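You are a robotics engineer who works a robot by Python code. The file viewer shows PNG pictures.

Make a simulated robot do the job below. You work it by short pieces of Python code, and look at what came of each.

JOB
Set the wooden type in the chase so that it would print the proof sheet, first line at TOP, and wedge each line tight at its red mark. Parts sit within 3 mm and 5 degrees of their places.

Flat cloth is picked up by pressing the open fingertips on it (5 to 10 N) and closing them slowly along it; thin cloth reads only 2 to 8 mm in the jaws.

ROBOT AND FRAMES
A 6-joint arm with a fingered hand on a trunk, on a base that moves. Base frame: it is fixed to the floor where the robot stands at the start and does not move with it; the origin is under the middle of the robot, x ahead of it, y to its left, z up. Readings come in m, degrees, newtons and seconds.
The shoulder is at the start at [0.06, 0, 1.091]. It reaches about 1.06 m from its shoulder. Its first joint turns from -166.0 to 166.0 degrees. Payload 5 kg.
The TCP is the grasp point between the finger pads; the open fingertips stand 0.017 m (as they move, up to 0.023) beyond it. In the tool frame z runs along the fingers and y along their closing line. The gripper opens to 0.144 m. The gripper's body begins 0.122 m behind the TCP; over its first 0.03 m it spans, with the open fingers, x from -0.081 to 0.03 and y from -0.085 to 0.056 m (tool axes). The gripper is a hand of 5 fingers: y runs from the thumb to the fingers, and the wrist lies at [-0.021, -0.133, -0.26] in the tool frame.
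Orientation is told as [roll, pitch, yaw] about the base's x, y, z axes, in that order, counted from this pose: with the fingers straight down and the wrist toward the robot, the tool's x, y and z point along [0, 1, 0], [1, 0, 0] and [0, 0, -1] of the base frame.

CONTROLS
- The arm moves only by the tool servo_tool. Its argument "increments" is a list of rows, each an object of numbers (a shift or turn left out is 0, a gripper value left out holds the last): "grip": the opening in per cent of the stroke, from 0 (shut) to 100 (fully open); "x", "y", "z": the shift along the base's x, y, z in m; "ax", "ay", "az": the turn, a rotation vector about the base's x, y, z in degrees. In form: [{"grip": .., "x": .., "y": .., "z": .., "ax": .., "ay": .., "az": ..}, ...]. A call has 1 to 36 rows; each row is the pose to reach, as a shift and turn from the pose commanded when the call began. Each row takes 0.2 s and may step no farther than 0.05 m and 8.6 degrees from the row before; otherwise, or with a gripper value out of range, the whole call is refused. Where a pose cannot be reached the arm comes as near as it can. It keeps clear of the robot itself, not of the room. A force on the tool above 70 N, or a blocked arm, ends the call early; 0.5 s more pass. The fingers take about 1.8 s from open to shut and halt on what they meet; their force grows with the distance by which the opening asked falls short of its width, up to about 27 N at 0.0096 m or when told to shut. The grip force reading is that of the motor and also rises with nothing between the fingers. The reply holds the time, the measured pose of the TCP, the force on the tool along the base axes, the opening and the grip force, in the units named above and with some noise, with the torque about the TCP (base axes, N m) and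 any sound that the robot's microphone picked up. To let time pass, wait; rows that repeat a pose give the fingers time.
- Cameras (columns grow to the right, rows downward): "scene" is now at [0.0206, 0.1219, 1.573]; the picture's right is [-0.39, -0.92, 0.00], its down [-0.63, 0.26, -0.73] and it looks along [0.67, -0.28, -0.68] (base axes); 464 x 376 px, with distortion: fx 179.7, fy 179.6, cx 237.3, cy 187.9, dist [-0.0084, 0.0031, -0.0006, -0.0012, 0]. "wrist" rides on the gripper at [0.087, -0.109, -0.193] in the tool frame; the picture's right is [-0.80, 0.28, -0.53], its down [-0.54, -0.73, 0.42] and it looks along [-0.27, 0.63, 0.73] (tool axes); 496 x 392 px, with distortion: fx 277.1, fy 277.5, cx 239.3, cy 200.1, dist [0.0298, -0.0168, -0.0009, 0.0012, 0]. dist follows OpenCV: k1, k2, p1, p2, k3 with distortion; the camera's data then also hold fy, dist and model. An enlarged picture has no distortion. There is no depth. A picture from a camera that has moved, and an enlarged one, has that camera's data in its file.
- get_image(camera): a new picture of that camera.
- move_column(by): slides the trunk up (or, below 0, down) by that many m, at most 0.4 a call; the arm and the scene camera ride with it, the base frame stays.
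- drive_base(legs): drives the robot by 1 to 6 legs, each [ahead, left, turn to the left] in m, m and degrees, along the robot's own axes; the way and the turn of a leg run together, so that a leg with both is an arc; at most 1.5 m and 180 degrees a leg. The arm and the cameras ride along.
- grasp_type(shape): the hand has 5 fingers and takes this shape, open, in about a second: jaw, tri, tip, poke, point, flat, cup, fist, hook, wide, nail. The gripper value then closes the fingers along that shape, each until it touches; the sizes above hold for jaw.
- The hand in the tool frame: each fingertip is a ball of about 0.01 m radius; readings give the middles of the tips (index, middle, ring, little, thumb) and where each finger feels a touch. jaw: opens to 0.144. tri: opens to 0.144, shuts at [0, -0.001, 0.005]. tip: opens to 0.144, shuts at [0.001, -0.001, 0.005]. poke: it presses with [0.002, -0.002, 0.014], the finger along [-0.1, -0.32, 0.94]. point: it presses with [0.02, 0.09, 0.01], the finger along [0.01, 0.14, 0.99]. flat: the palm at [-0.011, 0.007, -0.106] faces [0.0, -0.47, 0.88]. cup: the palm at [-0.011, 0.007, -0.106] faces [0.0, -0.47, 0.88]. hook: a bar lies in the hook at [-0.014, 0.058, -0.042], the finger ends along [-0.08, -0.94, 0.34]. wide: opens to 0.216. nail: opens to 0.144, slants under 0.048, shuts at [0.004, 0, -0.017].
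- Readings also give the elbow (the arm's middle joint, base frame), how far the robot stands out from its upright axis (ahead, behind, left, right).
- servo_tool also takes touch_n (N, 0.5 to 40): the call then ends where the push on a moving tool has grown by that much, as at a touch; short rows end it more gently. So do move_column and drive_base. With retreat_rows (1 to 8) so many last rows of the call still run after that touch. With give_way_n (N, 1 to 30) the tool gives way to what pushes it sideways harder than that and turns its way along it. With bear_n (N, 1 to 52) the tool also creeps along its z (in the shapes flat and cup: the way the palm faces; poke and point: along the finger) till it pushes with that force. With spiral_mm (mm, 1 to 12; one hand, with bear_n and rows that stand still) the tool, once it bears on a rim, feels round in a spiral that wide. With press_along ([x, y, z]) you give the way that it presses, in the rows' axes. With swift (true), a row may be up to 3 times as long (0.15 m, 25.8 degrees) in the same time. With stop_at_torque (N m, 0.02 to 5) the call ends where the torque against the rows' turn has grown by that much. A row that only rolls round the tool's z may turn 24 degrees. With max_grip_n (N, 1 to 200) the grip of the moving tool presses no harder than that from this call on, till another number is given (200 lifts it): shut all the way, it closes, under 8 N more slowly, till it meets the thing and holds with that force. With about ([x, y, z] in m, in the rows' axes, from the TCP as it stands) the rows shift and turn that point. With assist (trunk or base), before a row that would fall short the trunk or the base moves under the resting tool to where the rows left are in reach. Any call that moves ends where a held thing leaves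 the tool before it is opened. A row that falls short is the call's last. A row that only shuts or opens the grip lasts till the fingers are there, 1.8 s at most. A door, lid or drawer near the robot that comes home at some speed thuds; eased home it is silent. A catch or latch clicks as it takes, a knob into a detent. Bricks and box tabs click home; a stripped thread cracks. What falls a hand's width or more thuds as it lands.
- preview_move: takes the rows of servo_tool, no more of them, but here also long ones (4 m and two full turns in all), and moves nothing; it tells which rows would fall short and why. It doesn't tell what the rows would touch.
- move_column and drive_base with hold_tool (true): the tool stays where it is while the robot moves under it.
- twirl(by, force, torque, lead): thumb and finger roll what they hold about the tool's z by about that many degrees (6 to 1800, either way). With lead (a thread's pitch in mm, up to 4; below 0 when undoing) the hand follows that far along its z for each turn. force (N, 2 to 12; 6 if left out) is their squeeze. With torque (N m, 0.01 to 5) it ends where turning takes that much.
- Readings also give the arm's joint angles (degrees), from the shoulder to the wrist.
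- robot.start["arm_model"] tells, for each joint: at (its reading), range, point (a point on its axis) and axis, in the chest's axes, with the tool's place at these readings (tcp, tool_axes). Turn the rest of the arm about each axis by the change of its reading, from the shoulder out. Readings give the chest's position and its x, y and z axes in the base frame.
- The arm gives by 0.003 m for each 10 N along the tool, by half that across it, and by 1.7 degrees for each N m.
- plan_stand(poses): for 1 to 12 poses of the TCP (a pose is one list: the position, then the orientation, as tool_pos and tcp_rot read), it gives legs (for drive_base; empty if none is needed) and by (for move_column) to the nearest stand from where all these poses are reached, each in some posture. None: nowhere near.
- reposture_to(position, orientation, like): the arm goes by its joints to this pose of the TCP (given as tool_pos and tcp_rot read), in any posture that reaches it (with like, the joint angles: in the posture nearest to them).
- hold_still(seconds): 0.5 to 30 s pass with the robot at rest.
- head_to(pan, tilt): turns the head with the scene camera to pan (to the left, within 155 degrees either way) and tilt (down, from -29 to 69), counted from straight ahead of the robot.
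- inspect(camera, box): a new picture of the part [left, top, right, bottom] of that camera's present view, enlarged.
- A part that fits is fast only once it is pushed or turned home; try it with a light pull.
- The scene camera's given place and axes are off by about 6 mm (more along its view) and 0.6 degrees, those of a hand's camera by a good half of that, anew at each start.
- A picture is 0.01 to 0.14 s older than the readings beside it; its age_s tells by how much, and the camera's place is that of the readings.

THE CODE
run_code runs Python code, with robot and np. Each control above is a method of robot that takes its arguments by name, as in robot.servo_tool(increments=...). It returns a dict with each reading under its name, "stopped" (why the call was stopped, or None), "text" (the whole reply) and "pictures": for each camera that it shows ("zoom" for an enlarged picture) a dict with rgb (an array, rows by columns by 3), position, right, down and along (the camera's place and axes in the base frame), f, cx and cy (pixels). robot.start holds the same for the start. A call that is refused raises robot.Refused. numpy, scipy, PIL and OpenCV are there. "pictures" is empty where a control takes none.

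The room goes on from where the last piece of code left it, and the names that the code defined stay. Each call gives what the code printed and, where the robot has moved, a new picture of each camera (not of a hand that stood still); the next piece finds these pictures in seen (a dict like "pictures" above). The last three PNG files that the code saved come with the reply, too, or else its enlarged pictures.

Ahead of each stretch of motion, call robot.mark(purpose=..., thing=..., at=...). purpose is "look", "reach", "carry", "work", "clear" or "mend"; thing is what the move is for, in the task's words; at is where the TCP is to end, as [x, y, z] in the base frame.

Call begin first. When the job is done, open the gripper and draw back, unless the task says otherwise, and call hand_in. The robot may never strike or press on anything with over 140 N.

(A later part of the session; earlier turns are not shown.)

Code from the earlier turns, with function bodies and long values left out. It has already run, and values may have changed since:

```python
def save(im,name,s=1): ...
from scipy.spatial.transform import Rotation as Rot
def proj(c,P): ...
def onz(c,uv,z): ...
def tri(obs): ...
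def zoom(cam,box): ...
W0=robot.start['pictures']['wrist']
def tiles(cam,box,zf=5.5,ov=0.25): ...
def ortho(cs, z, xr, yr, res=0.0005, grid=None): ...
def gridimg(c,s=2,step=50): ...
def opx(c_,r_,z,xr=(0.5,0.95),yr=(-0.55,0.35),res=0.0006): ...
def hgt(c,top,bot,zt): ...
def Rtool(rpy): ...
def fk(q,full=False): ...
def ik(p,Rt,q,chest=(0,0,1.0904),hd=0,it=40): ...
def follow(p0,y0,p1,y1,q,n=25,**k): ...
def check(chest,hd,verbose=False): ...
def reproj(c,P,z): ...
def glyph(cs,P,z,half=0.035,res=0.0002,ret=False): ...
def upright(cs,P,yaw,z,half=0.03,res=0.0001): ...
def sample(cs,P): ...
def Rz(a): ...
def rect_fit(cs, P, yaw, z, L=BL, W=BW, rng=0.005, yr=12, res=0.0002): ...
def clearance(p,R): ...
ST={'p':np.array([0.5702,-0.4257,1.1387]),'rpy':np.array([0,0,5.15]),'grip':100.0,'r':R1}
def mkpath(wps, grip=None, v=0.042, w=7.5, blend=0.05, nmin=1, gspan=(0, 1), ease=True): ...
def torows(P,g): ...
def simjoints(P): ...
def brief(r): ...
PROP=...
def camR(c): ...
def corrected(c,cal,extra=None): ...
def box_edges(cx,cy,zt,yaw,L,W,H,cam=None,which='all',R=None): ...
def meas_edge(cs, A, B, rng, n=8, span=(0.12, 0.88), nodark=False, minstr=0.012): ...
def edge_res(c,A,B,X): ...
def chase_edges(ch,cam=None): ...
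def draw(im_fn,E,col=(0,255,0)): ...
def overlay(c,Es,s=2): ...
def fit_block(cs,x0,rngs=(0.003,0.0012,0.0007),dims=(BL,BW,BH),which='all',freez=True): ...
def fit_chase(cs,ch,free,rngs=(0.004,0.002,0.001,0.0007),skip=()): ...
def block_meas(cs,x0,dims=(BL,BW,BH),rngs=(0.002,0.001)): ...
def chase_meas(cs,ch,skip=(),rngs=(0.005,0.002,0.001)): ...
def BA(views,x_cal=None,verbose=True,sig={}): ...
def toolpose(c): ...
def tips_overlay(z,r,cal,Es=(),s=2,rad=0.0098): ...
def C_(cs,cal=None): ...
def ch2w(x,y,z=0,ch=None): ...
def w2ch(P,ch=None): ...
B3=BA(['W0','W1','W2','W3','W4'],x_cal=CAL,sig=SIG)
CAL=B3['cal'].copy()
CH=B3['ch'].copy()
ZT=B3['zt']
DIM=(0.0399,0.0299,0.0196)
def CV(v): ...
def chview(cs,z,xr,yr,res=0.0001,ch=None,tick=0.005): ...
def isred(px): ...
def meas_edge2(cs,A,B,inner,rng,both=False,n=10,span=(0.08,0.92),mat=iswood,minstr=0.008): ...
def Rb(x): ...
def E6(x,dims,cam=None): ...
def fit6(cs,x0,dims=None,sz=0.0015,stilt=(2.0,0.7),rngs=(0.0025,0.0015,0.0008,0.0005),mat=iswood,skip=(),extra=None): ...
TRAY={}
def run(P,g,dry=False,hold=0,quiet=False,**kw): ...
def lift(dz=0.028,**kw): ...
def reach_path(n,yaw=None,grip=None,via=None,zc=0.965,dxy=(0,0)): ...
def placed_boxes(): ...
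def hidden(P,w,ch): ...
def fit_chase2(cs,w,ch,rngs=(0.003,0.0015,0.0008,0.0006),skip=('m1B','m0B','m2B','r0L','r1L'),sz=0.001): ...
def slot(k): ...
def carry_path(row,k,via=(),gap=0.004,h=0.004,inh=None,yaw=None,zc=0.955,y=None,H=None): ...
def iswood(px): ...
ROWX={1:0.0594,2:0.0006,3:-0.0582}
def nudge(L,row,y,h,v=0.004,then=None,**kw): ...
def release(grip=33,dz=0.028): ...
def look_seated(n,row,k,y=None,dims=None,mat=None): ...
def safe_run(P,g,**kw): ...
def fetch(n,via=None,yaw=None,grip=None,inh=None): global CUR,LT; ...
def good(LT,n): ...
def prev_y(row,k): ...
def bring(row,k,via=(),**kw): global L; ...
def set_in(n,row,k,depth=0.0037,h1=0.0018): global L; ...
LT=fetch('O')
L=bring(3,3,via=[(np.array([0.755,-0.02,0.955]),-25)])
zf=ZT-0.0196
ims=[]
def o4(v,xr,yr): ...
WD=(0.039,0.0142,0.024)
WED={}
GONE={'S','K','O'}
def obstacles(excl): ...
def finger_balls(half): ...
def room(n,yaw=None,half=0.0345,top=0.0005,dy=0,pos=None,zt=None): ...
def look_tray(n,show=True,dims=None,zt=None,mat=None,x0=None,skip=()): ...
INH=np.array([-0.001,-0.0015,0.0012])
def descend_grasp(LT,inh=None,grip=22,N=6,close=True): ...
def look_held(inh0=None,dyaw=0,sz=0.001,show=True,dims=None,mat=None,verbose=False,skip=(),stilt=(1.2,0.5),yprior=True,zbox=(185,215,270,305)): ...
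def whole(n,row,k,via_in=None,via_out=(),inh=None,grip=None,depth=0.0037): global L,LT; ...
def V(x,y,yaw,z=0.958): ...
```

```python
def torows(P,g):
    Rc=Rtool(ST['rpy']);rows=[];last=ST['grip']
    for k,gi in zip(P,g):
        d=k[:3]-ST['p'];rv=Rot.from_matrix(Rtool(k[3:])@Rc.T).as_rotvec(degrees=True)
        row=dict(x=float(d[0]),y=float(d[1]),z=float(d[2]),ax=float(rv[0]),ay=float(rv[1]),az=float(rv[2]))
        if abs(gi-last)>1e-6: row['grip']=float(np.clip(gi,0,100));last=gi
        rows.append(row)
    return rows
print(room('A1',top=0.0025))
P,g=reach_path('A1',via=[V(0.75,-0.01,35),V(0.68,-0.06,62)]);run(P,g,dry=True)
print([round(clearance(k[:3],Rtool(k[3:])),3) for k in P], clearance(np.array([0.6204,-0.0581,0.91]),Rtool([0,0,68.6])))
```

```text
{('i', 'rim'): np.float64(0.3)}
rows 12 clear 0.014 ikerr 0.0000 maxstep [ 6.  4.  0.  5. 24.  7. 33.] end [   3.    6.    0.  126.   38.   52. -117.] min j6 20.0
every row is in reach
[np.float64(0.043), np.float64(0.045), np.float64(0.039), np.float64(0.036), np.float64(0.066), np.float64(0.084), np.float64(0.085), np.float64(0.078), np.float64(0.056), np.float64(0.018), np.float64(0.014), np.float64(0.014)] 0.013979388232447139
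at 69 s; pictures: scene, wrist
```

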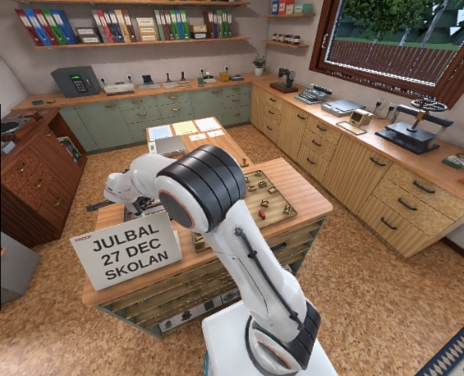

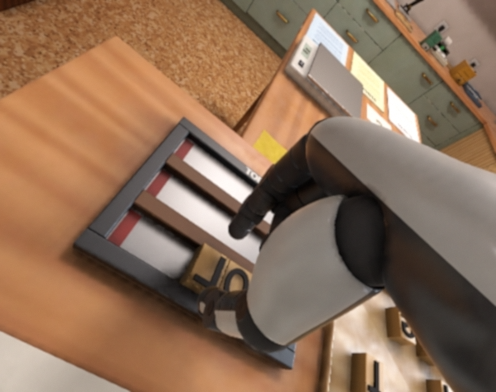

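```python
def clearance(p,R):
    q=(PROP-p)@R
    def box(lo,hi): return np.linalg.norm(np.maximum(np.maximum(np.array(lo)-q,q-np.array(hi)),0),axis=1).min()
    def sph(c,r): return (np.linalg.norm(q-np.array(c),axis=1)-r).min()
    def cap(a,b,r): return min(sph(np.array(a)*(1-s)+np.array(b)*s,r) for s in np.linspace(0,1,6))
    return min(box((-0.082,-0.094,-0.184),(0.034,0.058,-0.10)),box((-0.075,-0.03,-0.10),(-0.005,0.055,-0.04)),
      cap((0,0.0345,0.006),(0,0.069,-0.035),0.011),cap((0,0.069,-0.035),(0.008,0.055,-0.10),0.014),cap((0,-0.035,0.005),(0.005,-0.075,-0.10),0.02),
      sph((0.087,-0.114,-0.203),0.025),sph((-0.021,-0.133,-0.26),0.07),sph((-0.021,-0.085,-0.196),0.05))
def retime(P,g,lim=14):
    qs,em=simjoints(P);st=np.abs(np.diff(qs,axis=0)).max(1)
    if st.max()<=lim*1.15: return P,g
    K=np.vstack([np.r_[ST['p'],ST['rpy']],P]);G=np.r_[ST['grip'],g]
    w=np.maximum(1,st/lim);w=np.maximum(w,np.convolve(np.r_[1,w,1],[.3,.4,.3],'valid'));s=np.r_[0,np.cumsum(w)];n=int(np.ceil(s[-1]));ss=np.linspace(0,s[-1],n+1)[1:]
    return np.stack([np.interp(ss,s,K[:,k]) for k in range(6)],1),np.interp(ss,s,G)
def safe_run(P,g,mincl=0.015,**kw):
    P,g=retime(P,g)
    qs,em=simjoints(P);cl=min(clearance(k[:3],Rtool(k[3:])) for k in P)
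    t=robot.preview_move(increments=torows(P[:36],g[:36]))['text']
    ms=np.abs(np.diff(qs,axis=0)).max()
    print('rows',len(P),'clear %.3f'%cl,'ik %.4f'%em,'maxstep %.0f'%ms,'end',qs[-1].round(0))
    assert cl>mincl and 'every row' in t,t
    return run(P,g,**kw)
LT=fetch('A1',via=[V(0.75,-0.01,35),V(0.68,-0.06,62)])
```

```text
rows 17 clear 0.024 ik 0.0000 maxstep 14 end [   3.    6.    0.  126.   38.   52. -117.]
t=72.7 pos [0.622, -0.0588, 0.9353] rot [0.0, 0.2, 68.7] F [0.8, 0.2, -0.7] w 0.0483 ff 0.2 idx [-0.0006, 0.0343, 0.0059] th [0.0, -0.0347, 0.0039] stop=None
A1 d(mm) [ 1.4 -1.4  0. ] in tool [-0.9 -0.5 27.3] dyaw -0.17 camTCP-cmd [ 0.9 -0.5  1.6] {'t0': (0.02, 12), 'v0': (0.12, 6), 't1': (0.06, 11), 't2': (-0.21, 6), 'b2': (0.03, 8), 'v2': (-0.19, 2), 't3': (-0.28, 12), 'b3': (0.34, 12), 'v3': (0.13, 6)}
at 73 s; pictures: scene, wrist, c.png
```

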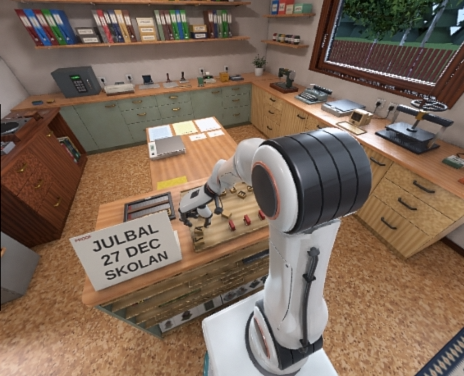

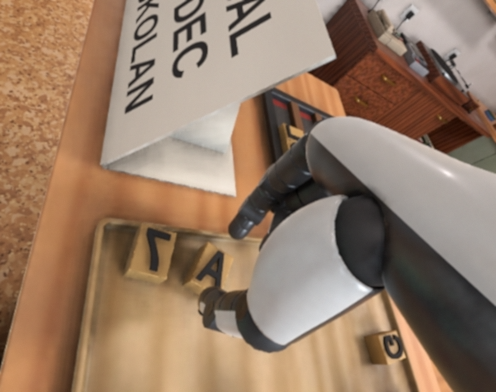

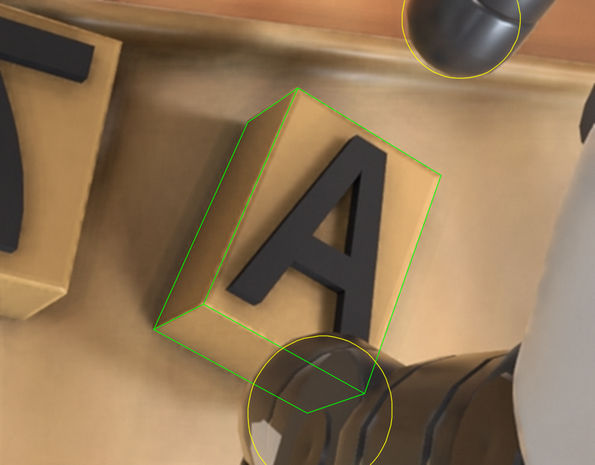

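```python
W5=seen['wrist'];TW5=tiles('wrist',[85,30,350,300],zf=4)
w5=corrected(W5,CAL);w0=corrected(W0,CAL,B3['extra']['W0'])
print('top corner',tri([(w5,(335.5,58)),(w0,proj(W0,opx(301,258,0.91)))]))
print('bottom corner',onz(w5,(101.5,165),zf-0.003),'foot',onz(w5,(235,195),zf-0.001))
save(ortho(C_(TW5),zf+0.0075,(0.50,0.68),(-0.10,0.05),0.0002,0.01),'b.png')
inhA=np.array([-0.001,0.0,0.0027])
descend_grasp(LT,inh=inhA);GONE.add('A1')
L=bring(3,5,via=[V(0.68,-0.06,62),V(0.75,-0.01,35)],inh=np.array([-0.001,-0.0012,0.0027]))
```

```text
top corner (array([0.6209, 0.0362, 1.0689]), [0.0009088485666600584, 0.0009088485666600993])
bottom corner [0.5147 0.0286 0.8857] foot [0.6586 0.0377 0.8877]
down at [ 0.62   -0.0586  0.9103] F [0.5, -0.1, 1.4]
t=75.9 pos [0.6201, -0.0594, 0.9098] rot [0.0, 0.2, 68.7] F [0.1, -0.4, 0.8] w 0.0366 ff 6.2 idx [0.0005, 0.027, 0.0058] th [0.0, -0.0303, 0.0039] stop=None
touch [[0.0018, 0.0187, 0.006], None, None, None, [0.0006, -0.0208, 0.0067]]
rows 18 clear 0.025 ik 0.0000 maxstep 14 end [-35.  30.   0.  94. -51.  37.  58.]
t=80.0 pos [0.75, 0.1938, 0.924] rot [0.0, 0.1, 4.5] F [0.7, 0.8, -0.6] w 0.0348 ff 5.9 idx [0.0005, 0.027, 0.0058] th [0.0006, -0.0287, 0.0044] stop=None
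chase d [-1.7 -1.2  1.2] 0.01 n 71 maxres 0.49 | tool [-2.1 -1.7  2.6] ym -1.5 tilt [ 0.7 -0.1] yaw in hand -0.51
  bottom in chase [-60.42  40.76   5.69] yaw -0.37 edges 60 {}
at 80 s; pictures: scene, wrist, b.png, a.png
```

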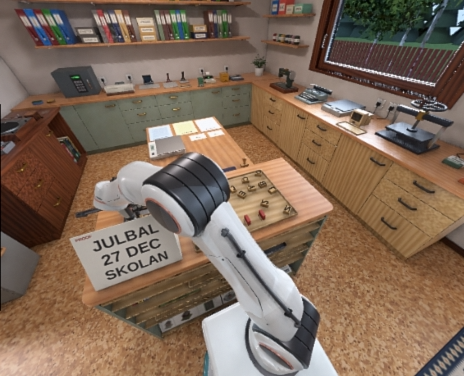

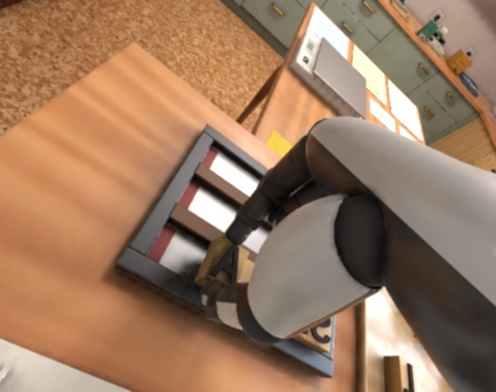

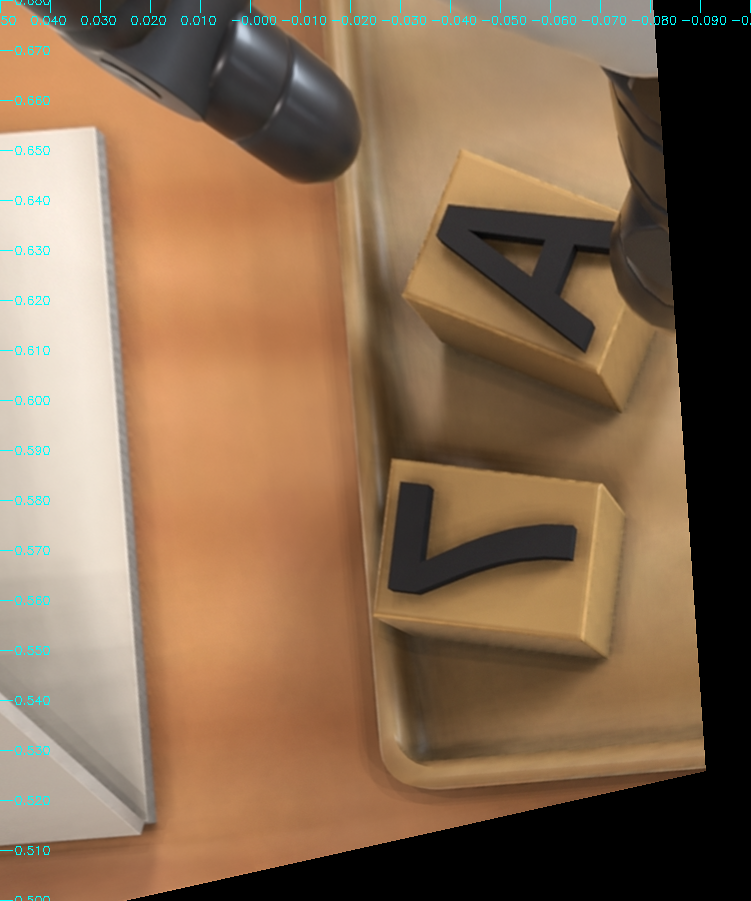

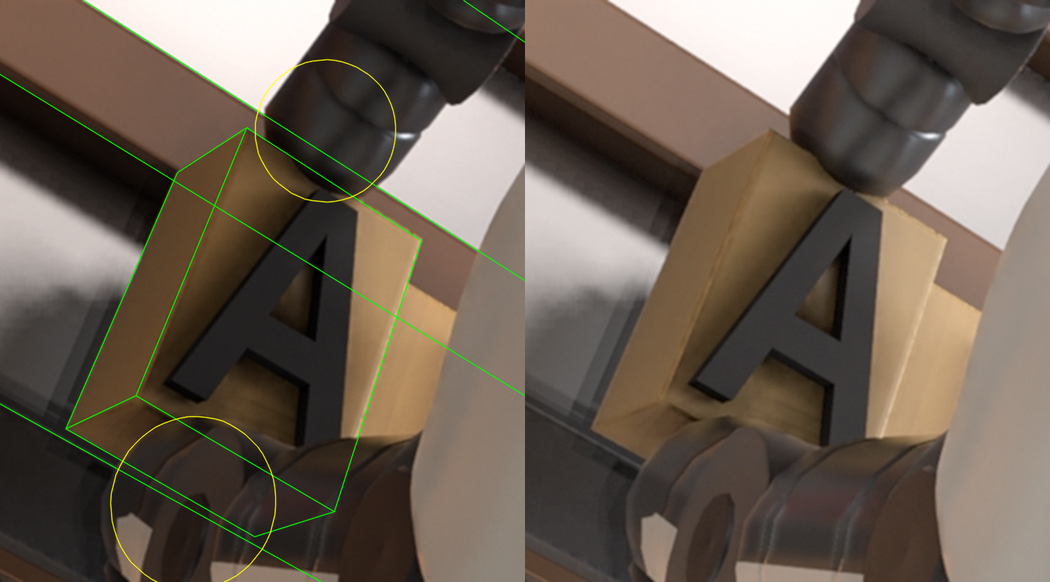

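```python
PRO=[np.array(p) for p in [(0.621,0.036,1.071),(0.597,0.345,1.071),(0.490,0.335,0.886),(0.5135,0.0275,0.886)]]
_u,_v=np.meshgrid(np.linspace(0,1,32),np.linspace(0,1,60))
PROP=(((1-_u)*(1-_v))[...,None]*PRO[0]+(_u*(1-_v))[...,None]*PRO[1]+(_u*_v)[...,None]*PRO[2]+((1-_u)*_v)[...,None]*PRO[3]).reshape(-1,3)
if set_in('A1',3,5,depth=0.005): release();look_seated('A1',3,5)
```

```text
nudge [ 2.2 -1.4 -3.9] 0.4 None
chase d [-0.3 -0.2  1. ] -0.09 n 85 maxres 0.77 | tool [-2.1 -1.8  2.6] ym -1.5 tilt [ 1.1 -0.2] yaw in hand -0.37
  bottom in chase [-55.94  38.3    1.66] yaw -0.13 edges 61 {}
nudge [-2.3  1.1 -0.7] 0.1 None
chase d [-0.6 -0.   0.8] 0.00 n 84 maxres 0.7 | tool [-2.  -0.8  3.1] ym -0.3 tilt [ 0.8 -0. ] yaw in hand -2.90
  bottom in chase [-58.48  39.98   0.06] yaw -2.22 edges 61 {'t3': (0.31, 12)}
nudge [ 0.3 -0.6  0.9] 2.2 None
chase d [ 0.2 -1.2  1.4] 0.00 n 70 maxres 0.71 | tool [-2.  -2.   2.3] ym -1.9 tilt [ 1. -0.] yaw in hand -2.47
  bottom in chase [-58.55  40.81   1.29] yaw 0.27 edges 61 {'t3': (0.32, 12)}
t=83.4 pos [0.7524, 0.1911, 0.9131] rot [0.2, 0.2, 7.1] F [-2.5, 0.8, 0.8] w 0.0352 ff 6.0 idx [0.0003, 0.0273, 0.0058] th [0.001, -0.029, 0.0038] stop=None
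chase d [-1.  -1.   0.4] -0.01 n 73 maxres 0.65 | tool [-0.  -1.4  2.7] ym -1.5 tilt [ 1.5 -0.4] yaw in hand -3.44
  bottom in chase [-58.42  39.28  -4.85] yaw -0.77 edges 58 {'t0': (0.35, 9)}
engaged True
t=85.4 pos [0.7521, 0.1904, 0.9433] rot [0.1, 0.2, 7.1] F [-0.7, 0.4, -0.2] w 0.0474 ff 0.0 idx [0.0001, 0.0341, 0.0059] th [0.0007, -0.0353, 0.0038] stop=None
A1 seated top [-58.22  39.33  10.15] slot 38.2 yaw 1.1 {'t0': (0.01, 12), 'v0': (0.14, 6), 't1': (-0.14, 9), 't2': (-0.1, 8), 't3': (0.21, 12), 'b3': (-0.04, 12), 'v3': (-0.07, 5)}
at 85 s; pictures: scene, wrist, a.png, b.png
```

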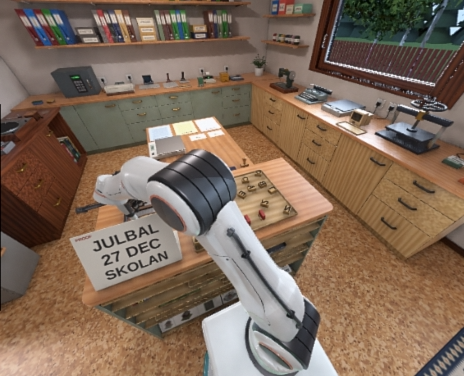

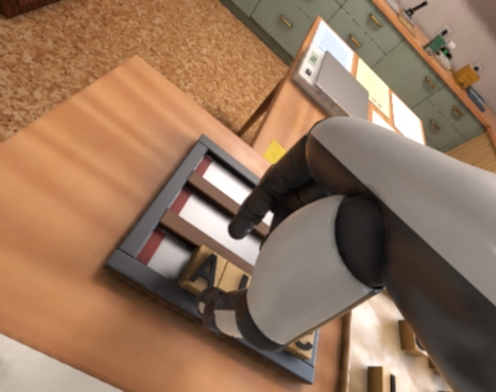

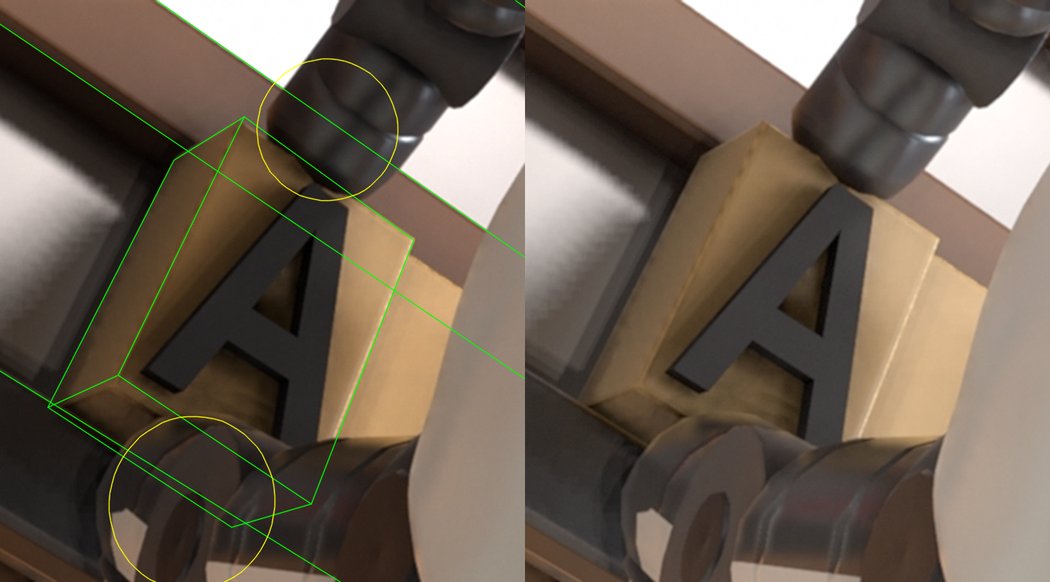

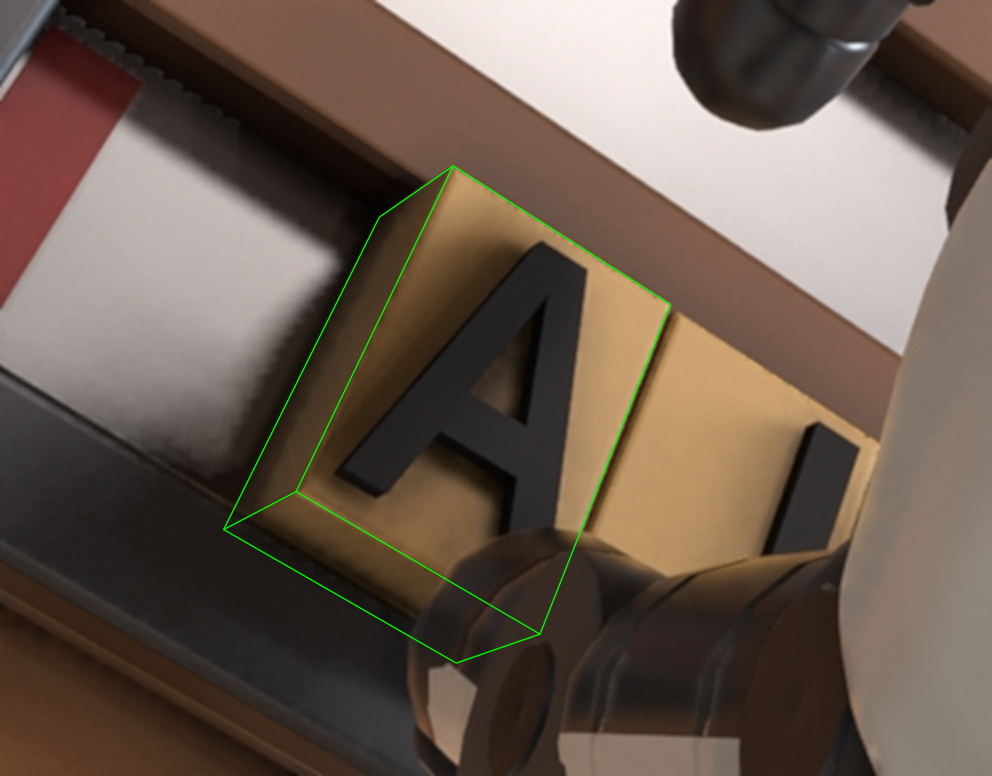

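```python
INH=np.array([-0.001,-0.0013,0.0024])
def nudge(L,row,y,h,v=0.0012,gain=0.85,**kw):
    d=np.array([ROWX[row],y,h])-L['b'];d[0]*=gain;T=ST['p']+Rz(CH[3])@d;yw=ST['rpy'][2]-L['yaw']*(0.8 if abs(L['yaw'])>0.6 else 0)
    n=int(np.clip(np.ceil(np.linalg.norm(d)/v),2,6));s=0.5-0.5*np.cos(np.pi*np.arange(1,n+1)/n)
    K0=np.r_[ST['p'],ST['rpy']];K1=np.r_[T,ST['rpy'][:2],yw];P=K0+s[:,None]*(K1-K0);print('nudge',(d*1e3).round(1),'%.1f'%(yw-ST['rpy'][2]))
    return run(P,np.full(n,ST['grip']),**kw)
P,g=reach_path('N',via=[V(0.75,-0.05,-15)]);P,g=retime(P,g);run(P,g,dry=True);print(simjoints(P)[0].round(0)[::2])
print(room('N',top=0.0024))
```

```text
rows 20 clear 0.034 ikerr 0.0000 maxstep [6. 3. 0. 4. 5. 3. 6.] end [ 38.  -1.   0. 134. -36.  14.  37.] min j6 14.0
every row is in reach
[[-34.  27.   0.  95. -47.  36.  51.]
 [-31.  24.   0. 100. -50.  36.  55.]
 [-26.  18.   0. 107. -52.  35.  60.]
 [-19.  13.   0. 113. -54.  35.  62.]
 [-12.   8.   0. 119. -54.  34.  63.]
 [ -5.   2.   0. 126. -54.  31.  62.]
 [  5.  -2.   0. 131. -52.  28.  58.]
 [ 15.  -5.   0. 134. -47.  25.  51.]
 [ 26.  -6.   0. 134. -39.  22.  41.]
 [ 37.  -4.   0. 132. -30.  19.  29.]
 [ 38.  -1.   0. 134. -36.  14.  37.]]
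{('i', 'rim'): np.float64(2.2), ('t', 'rim'): np.float64(4.2)}
at 85 s; pictures: scene, wrist
```

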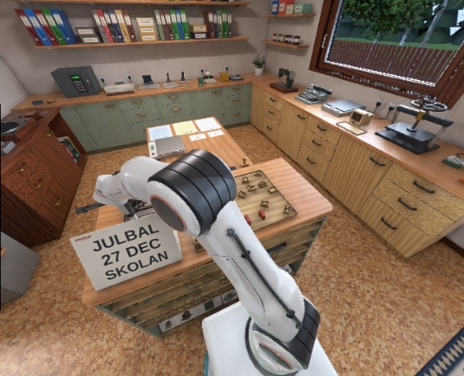

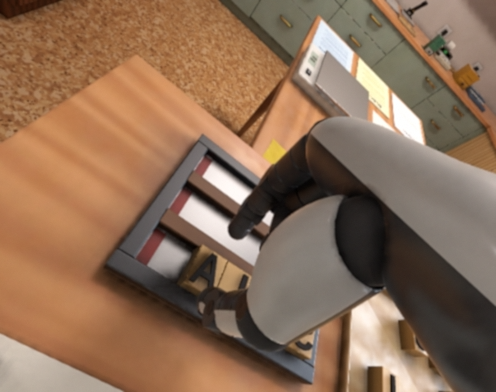

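```python
LT=fetch('N',via=[V(0.75,-0.05,-15)]);assert good(LT,'N')
descend_grasp(LT,N=8);GONE.add('N')
L=bring(3,6,via=[V(0.75,-0.05,-15)])
```

```text
rows 20 clear 0.034 ik 0.0000 maxstep 6 end [ 38.  -1.   0. 134. -36.  14.  37.]
t=90.3 pos [0.5974, -0.481, 0.9331] rot [-0.2, 0.1, -44.2] F [-0.1, 0.0, -0.5] w 0.0478 ff 0.1 idx [0.0001, 0.0341, 0.0059] th [0.0007, -0.0353, 0.0038] stop=None
N d(mm) [0.1 0.9 0.1] in tool [ 1.7 -2.2 25.1] dyaw 0.44 camTCP-cmd [ 0.6 -1.8 -0.5] {'t0': (-0.02, 12), 'v0': (-0.18, 6), 't1': (-0.02, 10), 't2': (0.05, 7), 'b2': (0.01, 9), 'v2': (-0.11, 2), 't3': (-0.03, 12), 'b3': (-0.13, 12), 'v3': (0.24, 6)}
down at [ 0.5975 -0.4775  0.9111] F [-0.8, 0.0, 1.1]
t=93.3 pos [0.5982, -0.4791, 0.9099] rot [-0.2, 0.1, -43.7] F [0.0, 0.1, -0.4] w 0.0352 ff 7.6 idx [0.0005, 0.0277, 0.006] th [-0.0003, -0.0292, 0.0042] stop=None
touch [[0.001, 0.0189, 0.0064], None, None, None, [0.0002, -0.0201, 0.0061]]
rows 21 clear 0.025 ik 0.0000 maxstep 9 end [-37.  33.   0.  89. -51.  40.  57.]
t=98.5 pos [0.7503, 0.2267, 0.9215] rot [0.2, 0.0, 4.3] F [-0.1, 0.2, 0.1] w 0.0350 ff 8.1 idx [0.0001, 0.0273, 0.0055] th [-0.0003, -0.0292, 0.0042] stop=None
chase d [-0.8 -1.4  0.4] 0.09 n 51 maxres 0.61 | tool [-0.3 -1.5  2.4] ym -1.6 tilt [ 0.9 -0. ] yaw in hand -0.36
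  bottom in chase [-57.79  75.92   2.59] yaw -0.49 edges 62 {'t2': (0.42, 3), 't3': (0.48, 12)}
at 99 s; pictures: scene, wrist, c.png, a.png
```

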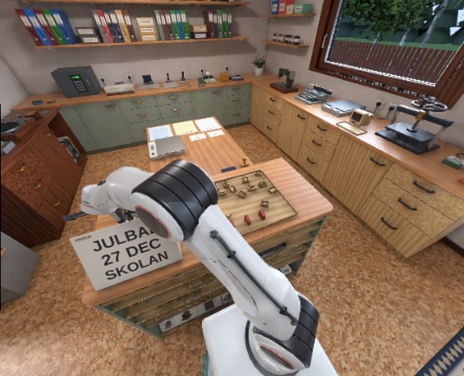

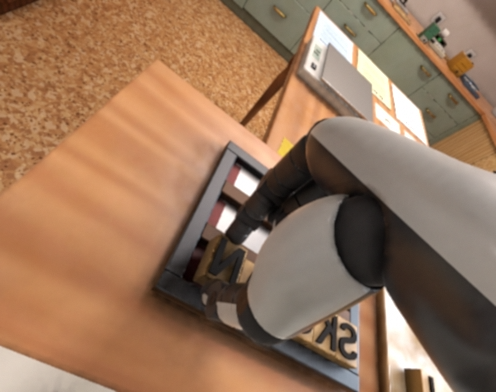

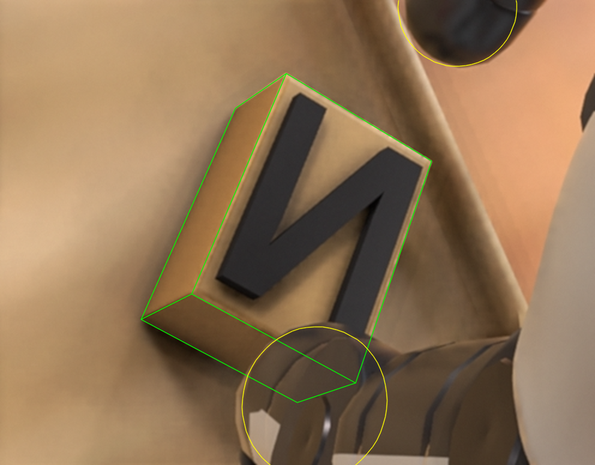

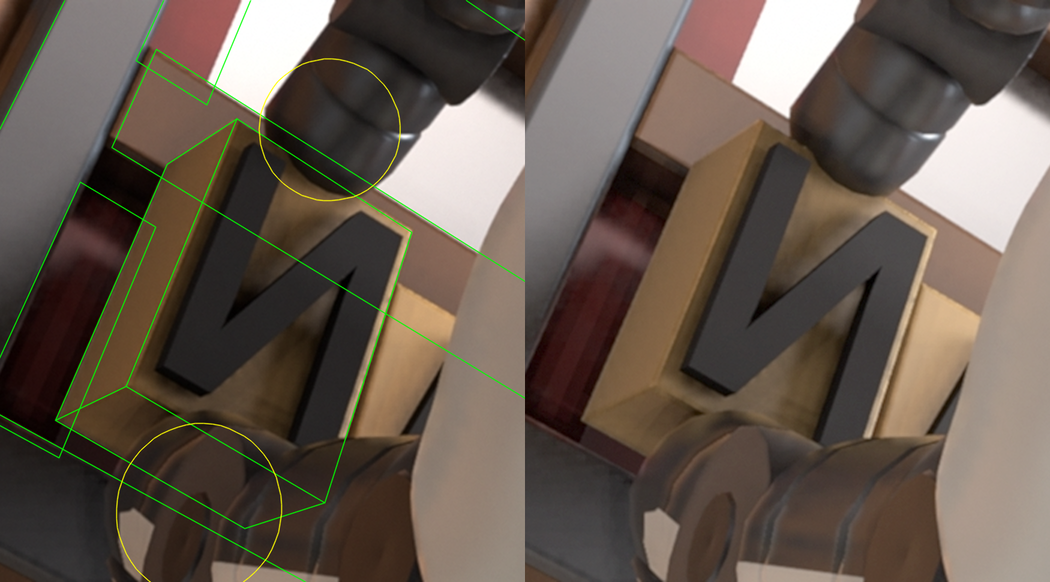

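```python
_ce=chase_edges
def chase_edges(ch,cam=None):
    E=_ce(ch);R=Rz(ch[3]);o=ch[:3];f=lambda x,y,z=0:o+R@np.array([x,y,z]);hx=1.5*ch[5]+ch[6];hy=ch[4]/2;fw=ch[7]
    E['iL']=(f(-hx,hy+0.0007),f(hx,hy+0.0007));E['oR']=(f(-hx-fw,-hy-fw+0.0007),f(hx+fw,-hy-fw+0.0007));return E
_fc2=fit_chase2
def fit_chase2(cs,w,ch,**kw):
    cy=w2ch(w['position'],ch)[1];sk=['m1B','m0B','m2B','r0L','r1L']
    if cy>0.10: sk+=['oL','m0L','m1L','m2L']
    else: sk+=['iL']
    if cy>-0.08: sk+=['iR']
    else: sk+=['oR']
    return _fc2(cs,w,ch,skip=sk,**kw)
def set_in(n,row,k,depth=0.0048,h1=0.002,over=0.0012):
    global L
    y=prev_y(row,k)+0.0025
    assert abs(L['b'][0]-ROWX[row])<0.004 and abs(L['yaw'])<4 and abs(L['x'][4])<5
    for it in range(3):
        ex=abs(L['b'][0]-ROWX[row])
        if ex<0.0007 and abs(L['yaw'])<1.2 and L['b'][2]<0.0045 and y-0.002<L['b'][1]<y+0.006: break
        nudge(L,row,float(np.clip(L['b'][1],y,y+0.002)),min(h1,max(0.0015,L['b'][2]-0.0005)),quiet=True);L=look_held(inh0=L['inh'],dyaw=L['dyaw'])
    y1=L['b'][1];slide=min(0,slot(k)-over-y1)
    d=np.array([ROWX[row],y1,0.0])-L['b'];d[2]=-min(0.002,max(0,L['b'][2]-0.0008));T=ST['p']+Rz(CH[3])@d;yw=ST['rpy'][2]-L['yaw']*0.7
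    T2=T+[0,0,-depth-L['b'][2]-d[2]];T3=T2+Rz(CH[3])@np.array([0,slide,0]);o=[*ST['rpy'][:2],yw]
    Ps=[np.r_[T,o]]+[np.r_[T+(T2-T)*s,o] for s in (0.3,0.65,1)]+[np.r_[T2+(T3-T2)*s,o] for s in (0.4,0.8,1)]
    r=run(np.array(Ps),np.full(len(Ps),ST['grip']),touch_n=5)
    L=look_held(inh0=L['inh'],dyaw=L['dyaw'],stilt=(2,1.0),skip=('b2',) if depth>0.004 else ())
    ok=L['b'][2]<-min(0.002,depth/2) and abs(L['x'][5])<2 and abs(L['b'][0]-ROWX[row])<0.0012
    print('engaged',ok);return ok
L=look_held(inh0=L['inh'],dyaw=L['dyaw'],verbose=True)
if set_in('N',3,6): release();look_seated('N',3,6)
```

```text
chase d [-1.3  0.2  0.8] 0.12 n 47 maxres 0.44 | tool [-0.2 -1.5  2.3] ym -1.6 tilt [ 0.6 -0. ] yaw in hand -0.37
  bottom in chase [-57.42  74.4    2.38] yaw -0.53 edges 61 {'t0': (-0.01, 9), 'v0': (-0.15, 6), 't1': (-0.01, 10), 't2': (0.41, 3), 'b2': (0.05, 4), 't3': (0.51, 11), 'b3': (-0.04, 12), 'v3': (-0.02, 6)}
{'r0a': (-0.13, 1), 'r0b': (-0.28, 2), 'r1a': (-0.1, 1), 'oT': (0.03, 4), 'm0R': (0.02, 4), 'm0T': (0.2, 4), 'm1R': (-0.05, 4), 'm1T': (0.21, 4), 'm2T': (-0.44, 3), 'iL': (0.2, 20)}
nudge [-0.7 -0.6 -0.5] 0.0
chase d [-0.7  0.1  0.9] 0.07 n 47 maxres 0.25 | tool [-0.4 -1.5  2.4] ym -1.6 tilt [ 0.9 -0. ] yaw in hand -0.37
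  bottom in chase [-57.88  72.77   3.11] yaw -0.53 edges 63 {'t2': (0.46, 3), 't3': (0.44, 12)}
t=101.1 pos [0.7473, 0.2199, 0.9152] rot [0.1, 0.0, 4.8] F [0.3, 0.4, 0.1] w 0.0350 ff 8.0 idx [0.0001, 0.0273, 0.0055] th [0.0007, -0.0293, 0.0042] stop=None
chase d [-1.8  0.5  0.8] 0.02 n 54 maxres 0.31 | tool [ 0.2 -1.6  2. ] ym -1.6 tilt [ 1.5 -0.5] yaw in hand -0.29
  bottom in chase [-58.84  67.91  -4.16] yaw 0.10 edges 61 {}
engaged True
t=103.1 pos [0.7487, 0.2191, 0.9416] rot [0.1, 0.0, 4.8] F [0.6, 0.3, -0.7] w 0.0464 ff 0.0 idx [-0.0004, 0.0333, 0.006] th [-0.0001, -0.035, 0.004] stop=None
N seated top [-58.32  67.51  10.  ] slot 68.3 yaw 0.0 {'t0': (0.01, 12), 'v0': (0.09, 6), 't1': (-0.04, 9), 't2': (-0.09, 7), 't3': (0.59, 12), 'b3': (-0.08, 1), 'v3': (-0.02, 4)}
at 103 s; pictures: scene, wrist, a.png, b.png
```

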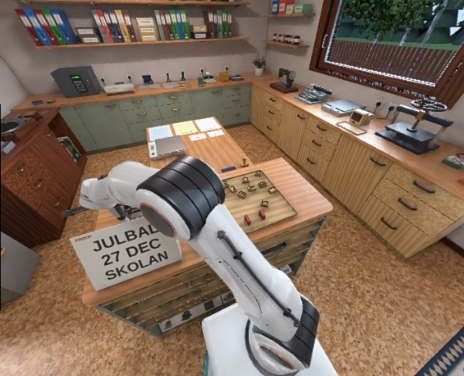

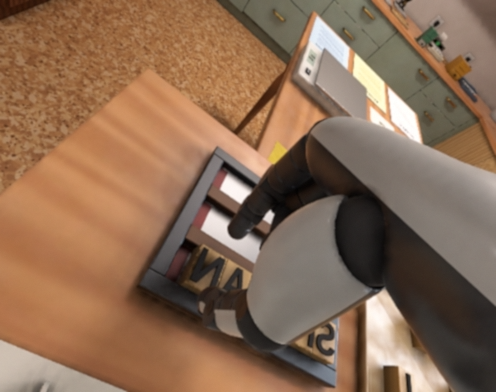

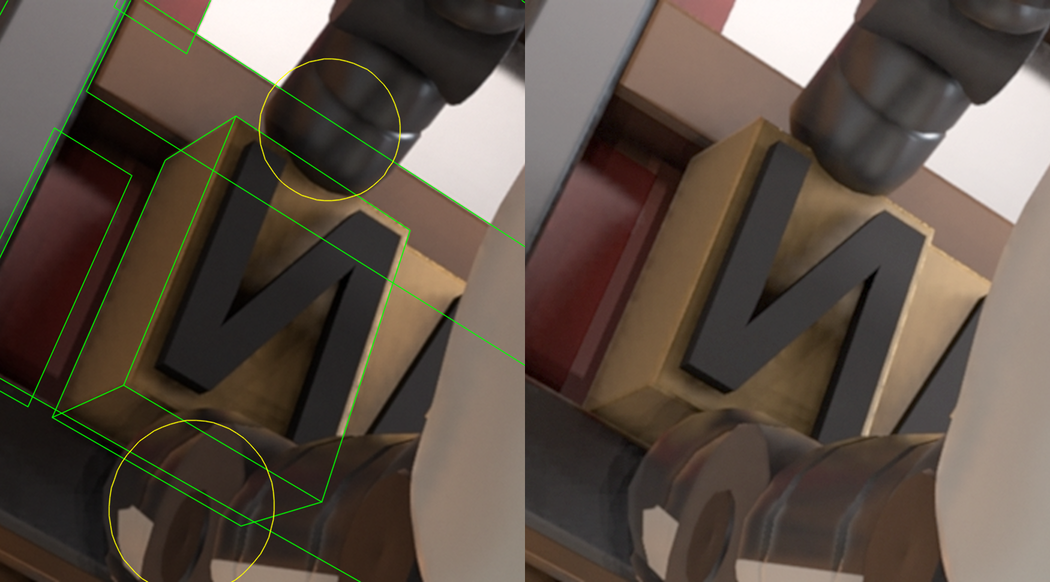

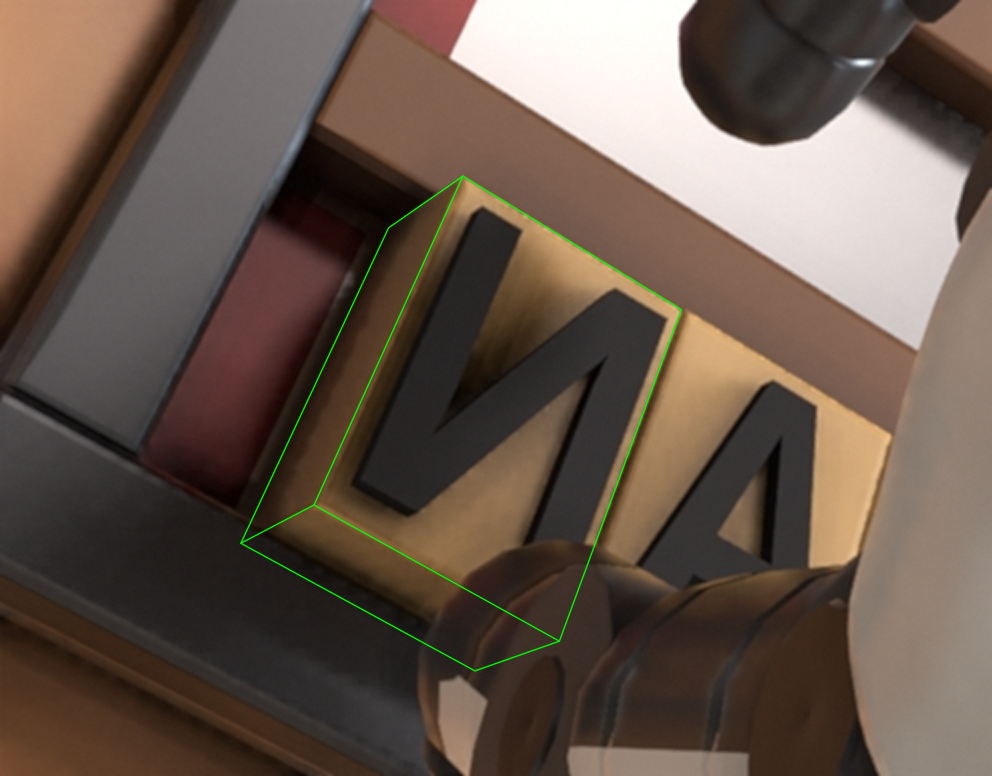

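```python
P,g=reach_path('J',yaw=-82.5,grip=25.5,via=[V(0.78,0.0,-35)]);P,g=retime(P,g);run(P,g,dry=True)
sv=dict(ST);qs,_=simjoints(P)
ST['p']=np.array([0.8194,-0.2734,0.911]);ST['rpy']=np.array([0,0,-82.5]);ST['r']=dict(ST['r']);ST['r']['joint angles']=ik(ST['p'],Rtool(ST['rpy']),qs[-1],chest=ST['r']['chest position'],hd=5.2)[0]
P2,g2,T=carry_path(1,1,yaw=CH[3]+90,via=[V(0.85,-0.10,10)],gap=0.003);P2,g2=retime(P2,g2);qs,em=simjoints(P2);print(T,len(P2),em,qs.round(0)[::3],qs[-1].round(0))
ST.update(sv)
print(robot.plan_stand(poses=[[*T,0,0,94.4],[T[0],T[1],0.912,0,0,94.4]])['text'],room('J',yaw=-82.5,half=0.029,top=0.0024))
```

```text
rows 15 clear 0.032 ikerr 0.0000 maxstep [4. 2. 0. 4. 3. 3. 5.] end [ -1.  33.   0.  87. -63.  77.  86.] min j6 41.0
every row is in reach
[0.876  0.0838 0.923 ] 28 9.142417059953245e-06 [[  -1.   35.    0.   88.  -63.   75.   89.]
 [  -2.   29.    0.   91.  -62.   71.   81.]
 [  -3.   24.    0.   98.  -59.   54.   72.]
 [  -3.   21.    0.  102.  -50.   37.   56.]
 [  -2.   21.    0.  102.  -27.   26.   23.]
 [  -1.   23.    0.   99.    3.   25.  -19.]
 [  -1.   28.    0.   92.   23.   35.  -58.]
 [  -2.   35.    0.   80.   25.   52.  -84.]
 [  -4.   47.    0.   61.   19.   73. -103.]
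 [  -7.   61.    0.   39.   10.   92. -117.]] [  -7.   62.    0.   39.   11.   91. -118.]
legs: None
by: None {('t', 'L1'): np.float64(2.0)}
at 103 s; pictures: scene, wrist
```

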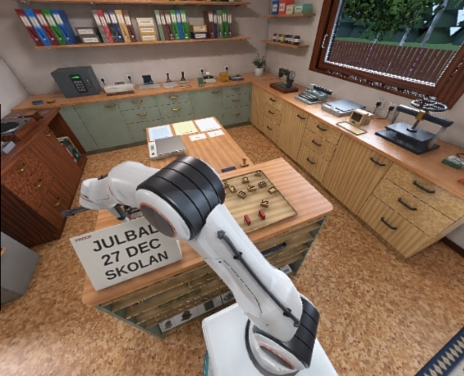

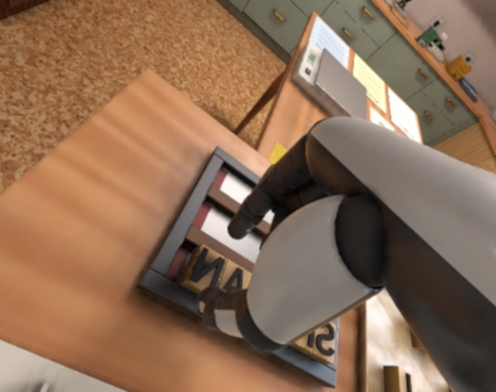

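```python
K=np.array([[0.78,0,0.958,0,0,-35],[0.8194,-0.2734,0.96,0,0,-82.5],[0.8194,-0.2734,0.911,0,0,-82.5],[0.8194,-0.2734,0.955,0,0,-82.5],[0.85,-0.1,0.958,0,0,10],[0.876,0.084,0.955,0,0,94.4],[0.876,0.080,0.911,0,0,94.4]])
print(robot.preview_move(increments=torows(K,np.full(len(K),ST['grip'])))['text'])
```

```text
every row is in reach
fingertips at the last pose, as now bent (base frame): [[0.873, 0.114, 0.905], [0.888, 0.076, 0.978], [0.911, 0.072, 0.99], [0.928, 0.073, 0.999], [0.878, 0.045, 0.907]]
at 103 s; pictures: scene, wrist
```

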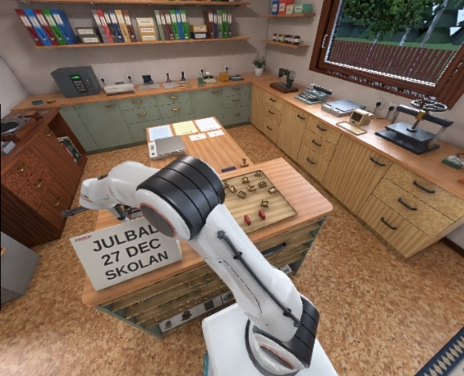

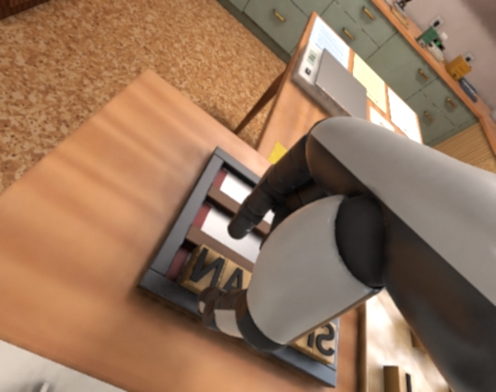

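```python
LT=fetch('J',yaw=-82.5,grip=25.5,via=[V(0.78,0.0,-35)]);assert good(LT,'J')
r=descend_grasp(LT,inh=np.array([-0.001,-0.002,0.0024]),close=False);print(brief(r))
z=zoom('wrist',[165,205,285,335]);save(gridimg(z),'a.png')
```

```text
rows 15 clear 0.032 ik 0.0000 maxstep 5 end [ -1.  33.   0.  87. -63.  77.  86.]
t=107.2 pos [0.8198, -0.2756, 0.935] rot [0.0, -0.1, -82.6] F [-0.1, -1.0, -0.1] w 0.0364 ff 0.1 idx [0.0002, 0.0279, 0.0068] th [0.0, -0.0298, 0.004] stop=None
J d(mm) [ 1.   2.4 -0.2] in tool [ 1.8 -2.8 27.2] dyaw 0.42 camTCP-cmd [-0.5 -0.6  1.4] {'t0': (0.18, 9), 't1': (-0.13, 7), 'b1': (-0.0, 10), 'v1': (-0.38, 1), 't2': (-0.14, 12), 'b2': (0.18, 12), 'v2': (0.21, 6), 't3': (-0.0, 12), 'v3': (0.19, 6)}
down at [ 0.8221 -0.2722  0.9101] F [-0.2, -0.7, 0.4]
t=108.5 pos [0.8222, -0.2723, 0.9103] rot [0.0, 0.0, -82.0] F [-0.2, -0.7, 0.4] w 0.0364 ff 0.1 idx [0.0002, 0.0279, 0.0068] th [0.0, -0.0298, 0.004] stop=None
at 109 s; pictures: scene, wrist, c.png, a.png
```

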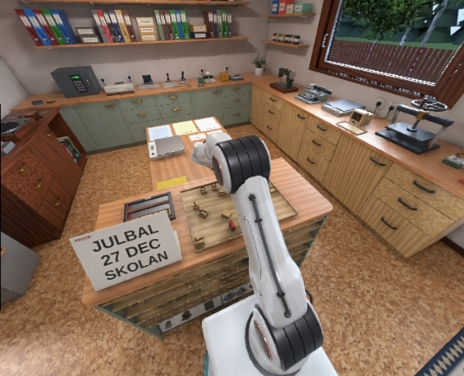

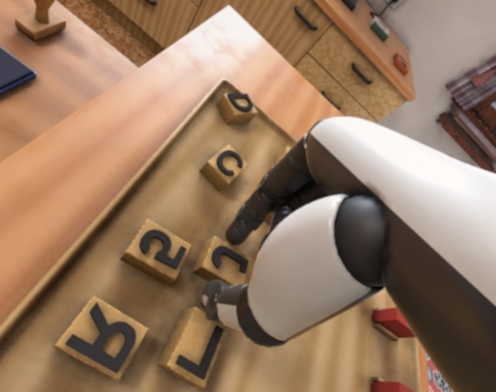

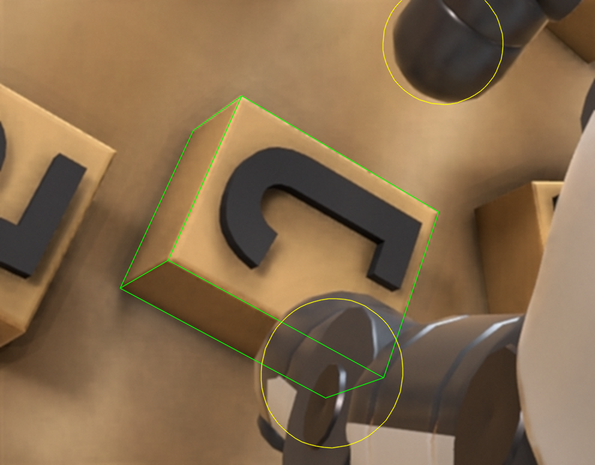

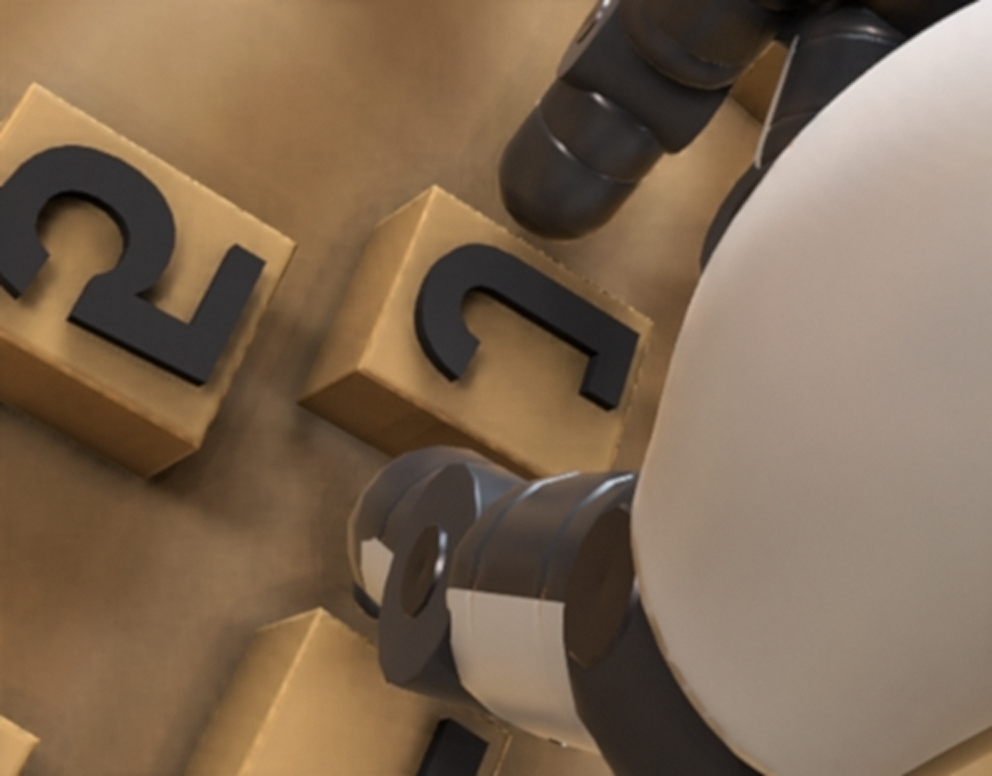

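```python
P,g=mkpath([(ST['p'],ST['rpy'])],grip=15);r=run(P,g,hold=1,max_grip_n=8);print(r.get('touch'));GONE.add('J')
assert 0.023<r['grip_width']<0.031 and r['finger_force']>4
P,g,T=carry_path(1,1,yaw=CH[3]+90,via=[V(0.85,-0.10,10)],gap=0.004)
robot.mark(purpose='carry',thing='type J',at=(T-[0,0,0.008]).round(4).tolist())
safe_run(P,g)
L=look_held(stilt=(0.5,1.2),verbose=True,zbox=(180,215,270,305))
```

```text
t=110.0 pos [0.8222, -0.2724, 0.9105] rot [0.0, 0.0, -82.0] F [0.5, 0.8, -0.1] w 0.0235 ff 5.6 idx [0.0008, 0.0215, 0.0057] th [0.0006, -0.0241, 0.004] stop=None
[[0.0016, 0.0139, 0.0058], None, None, None, [0.0, -0.016, 0.0061]]
rows 28 clear 0.123 ik 0.0000 maxstep 14 end [  -7.   62.    0.   39.   11.   91. -117.]
t=116.9 pos [0.8764, 0.0827, 0.9256] rot [-0.2, 0.3, 94.4] F [-0.5, 0.6, 0.0] w 0.0257 ff 7.6 idx [-0.0001, 0.0218, 0.0059] th [-0.0002, -0.0236, 0.0045] stop=None
chase d [0.3 0.6 0.1] -0.04 n 110 maxres 0.16 | tool [-1.7 -1.8  2.4] ym -1.5 tilt [0.1 0.2] yaw in hand -0.42
  bottom in chase [ 58.13 -80.16   6.89] yaw -0.36 edges 65 {'t0': (-0.06, 8), 't1': (-0.03, 4), 'b1': (-0.01, 7), 't2': (0.05, 12), 'b2': (-0.02, 12), 'v2': (-0.02, 6), 't3': (0.21, 10), 'v3': (0.11, 6)}
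{'r0a': (0.03, 20), 'r0b': (-0.01, 19), 'r1a': (-0.0, 20), 'oL': (0.01, 19), 'iR': (-0.01, 16), 'm0R': (0.03, 4), 'm0L': (-0.0, 4), 'm1R': (0.03, 4), 'm1L': (-0.16, 4)}
at 117 s; pictures: scene, wrist, a.png
```

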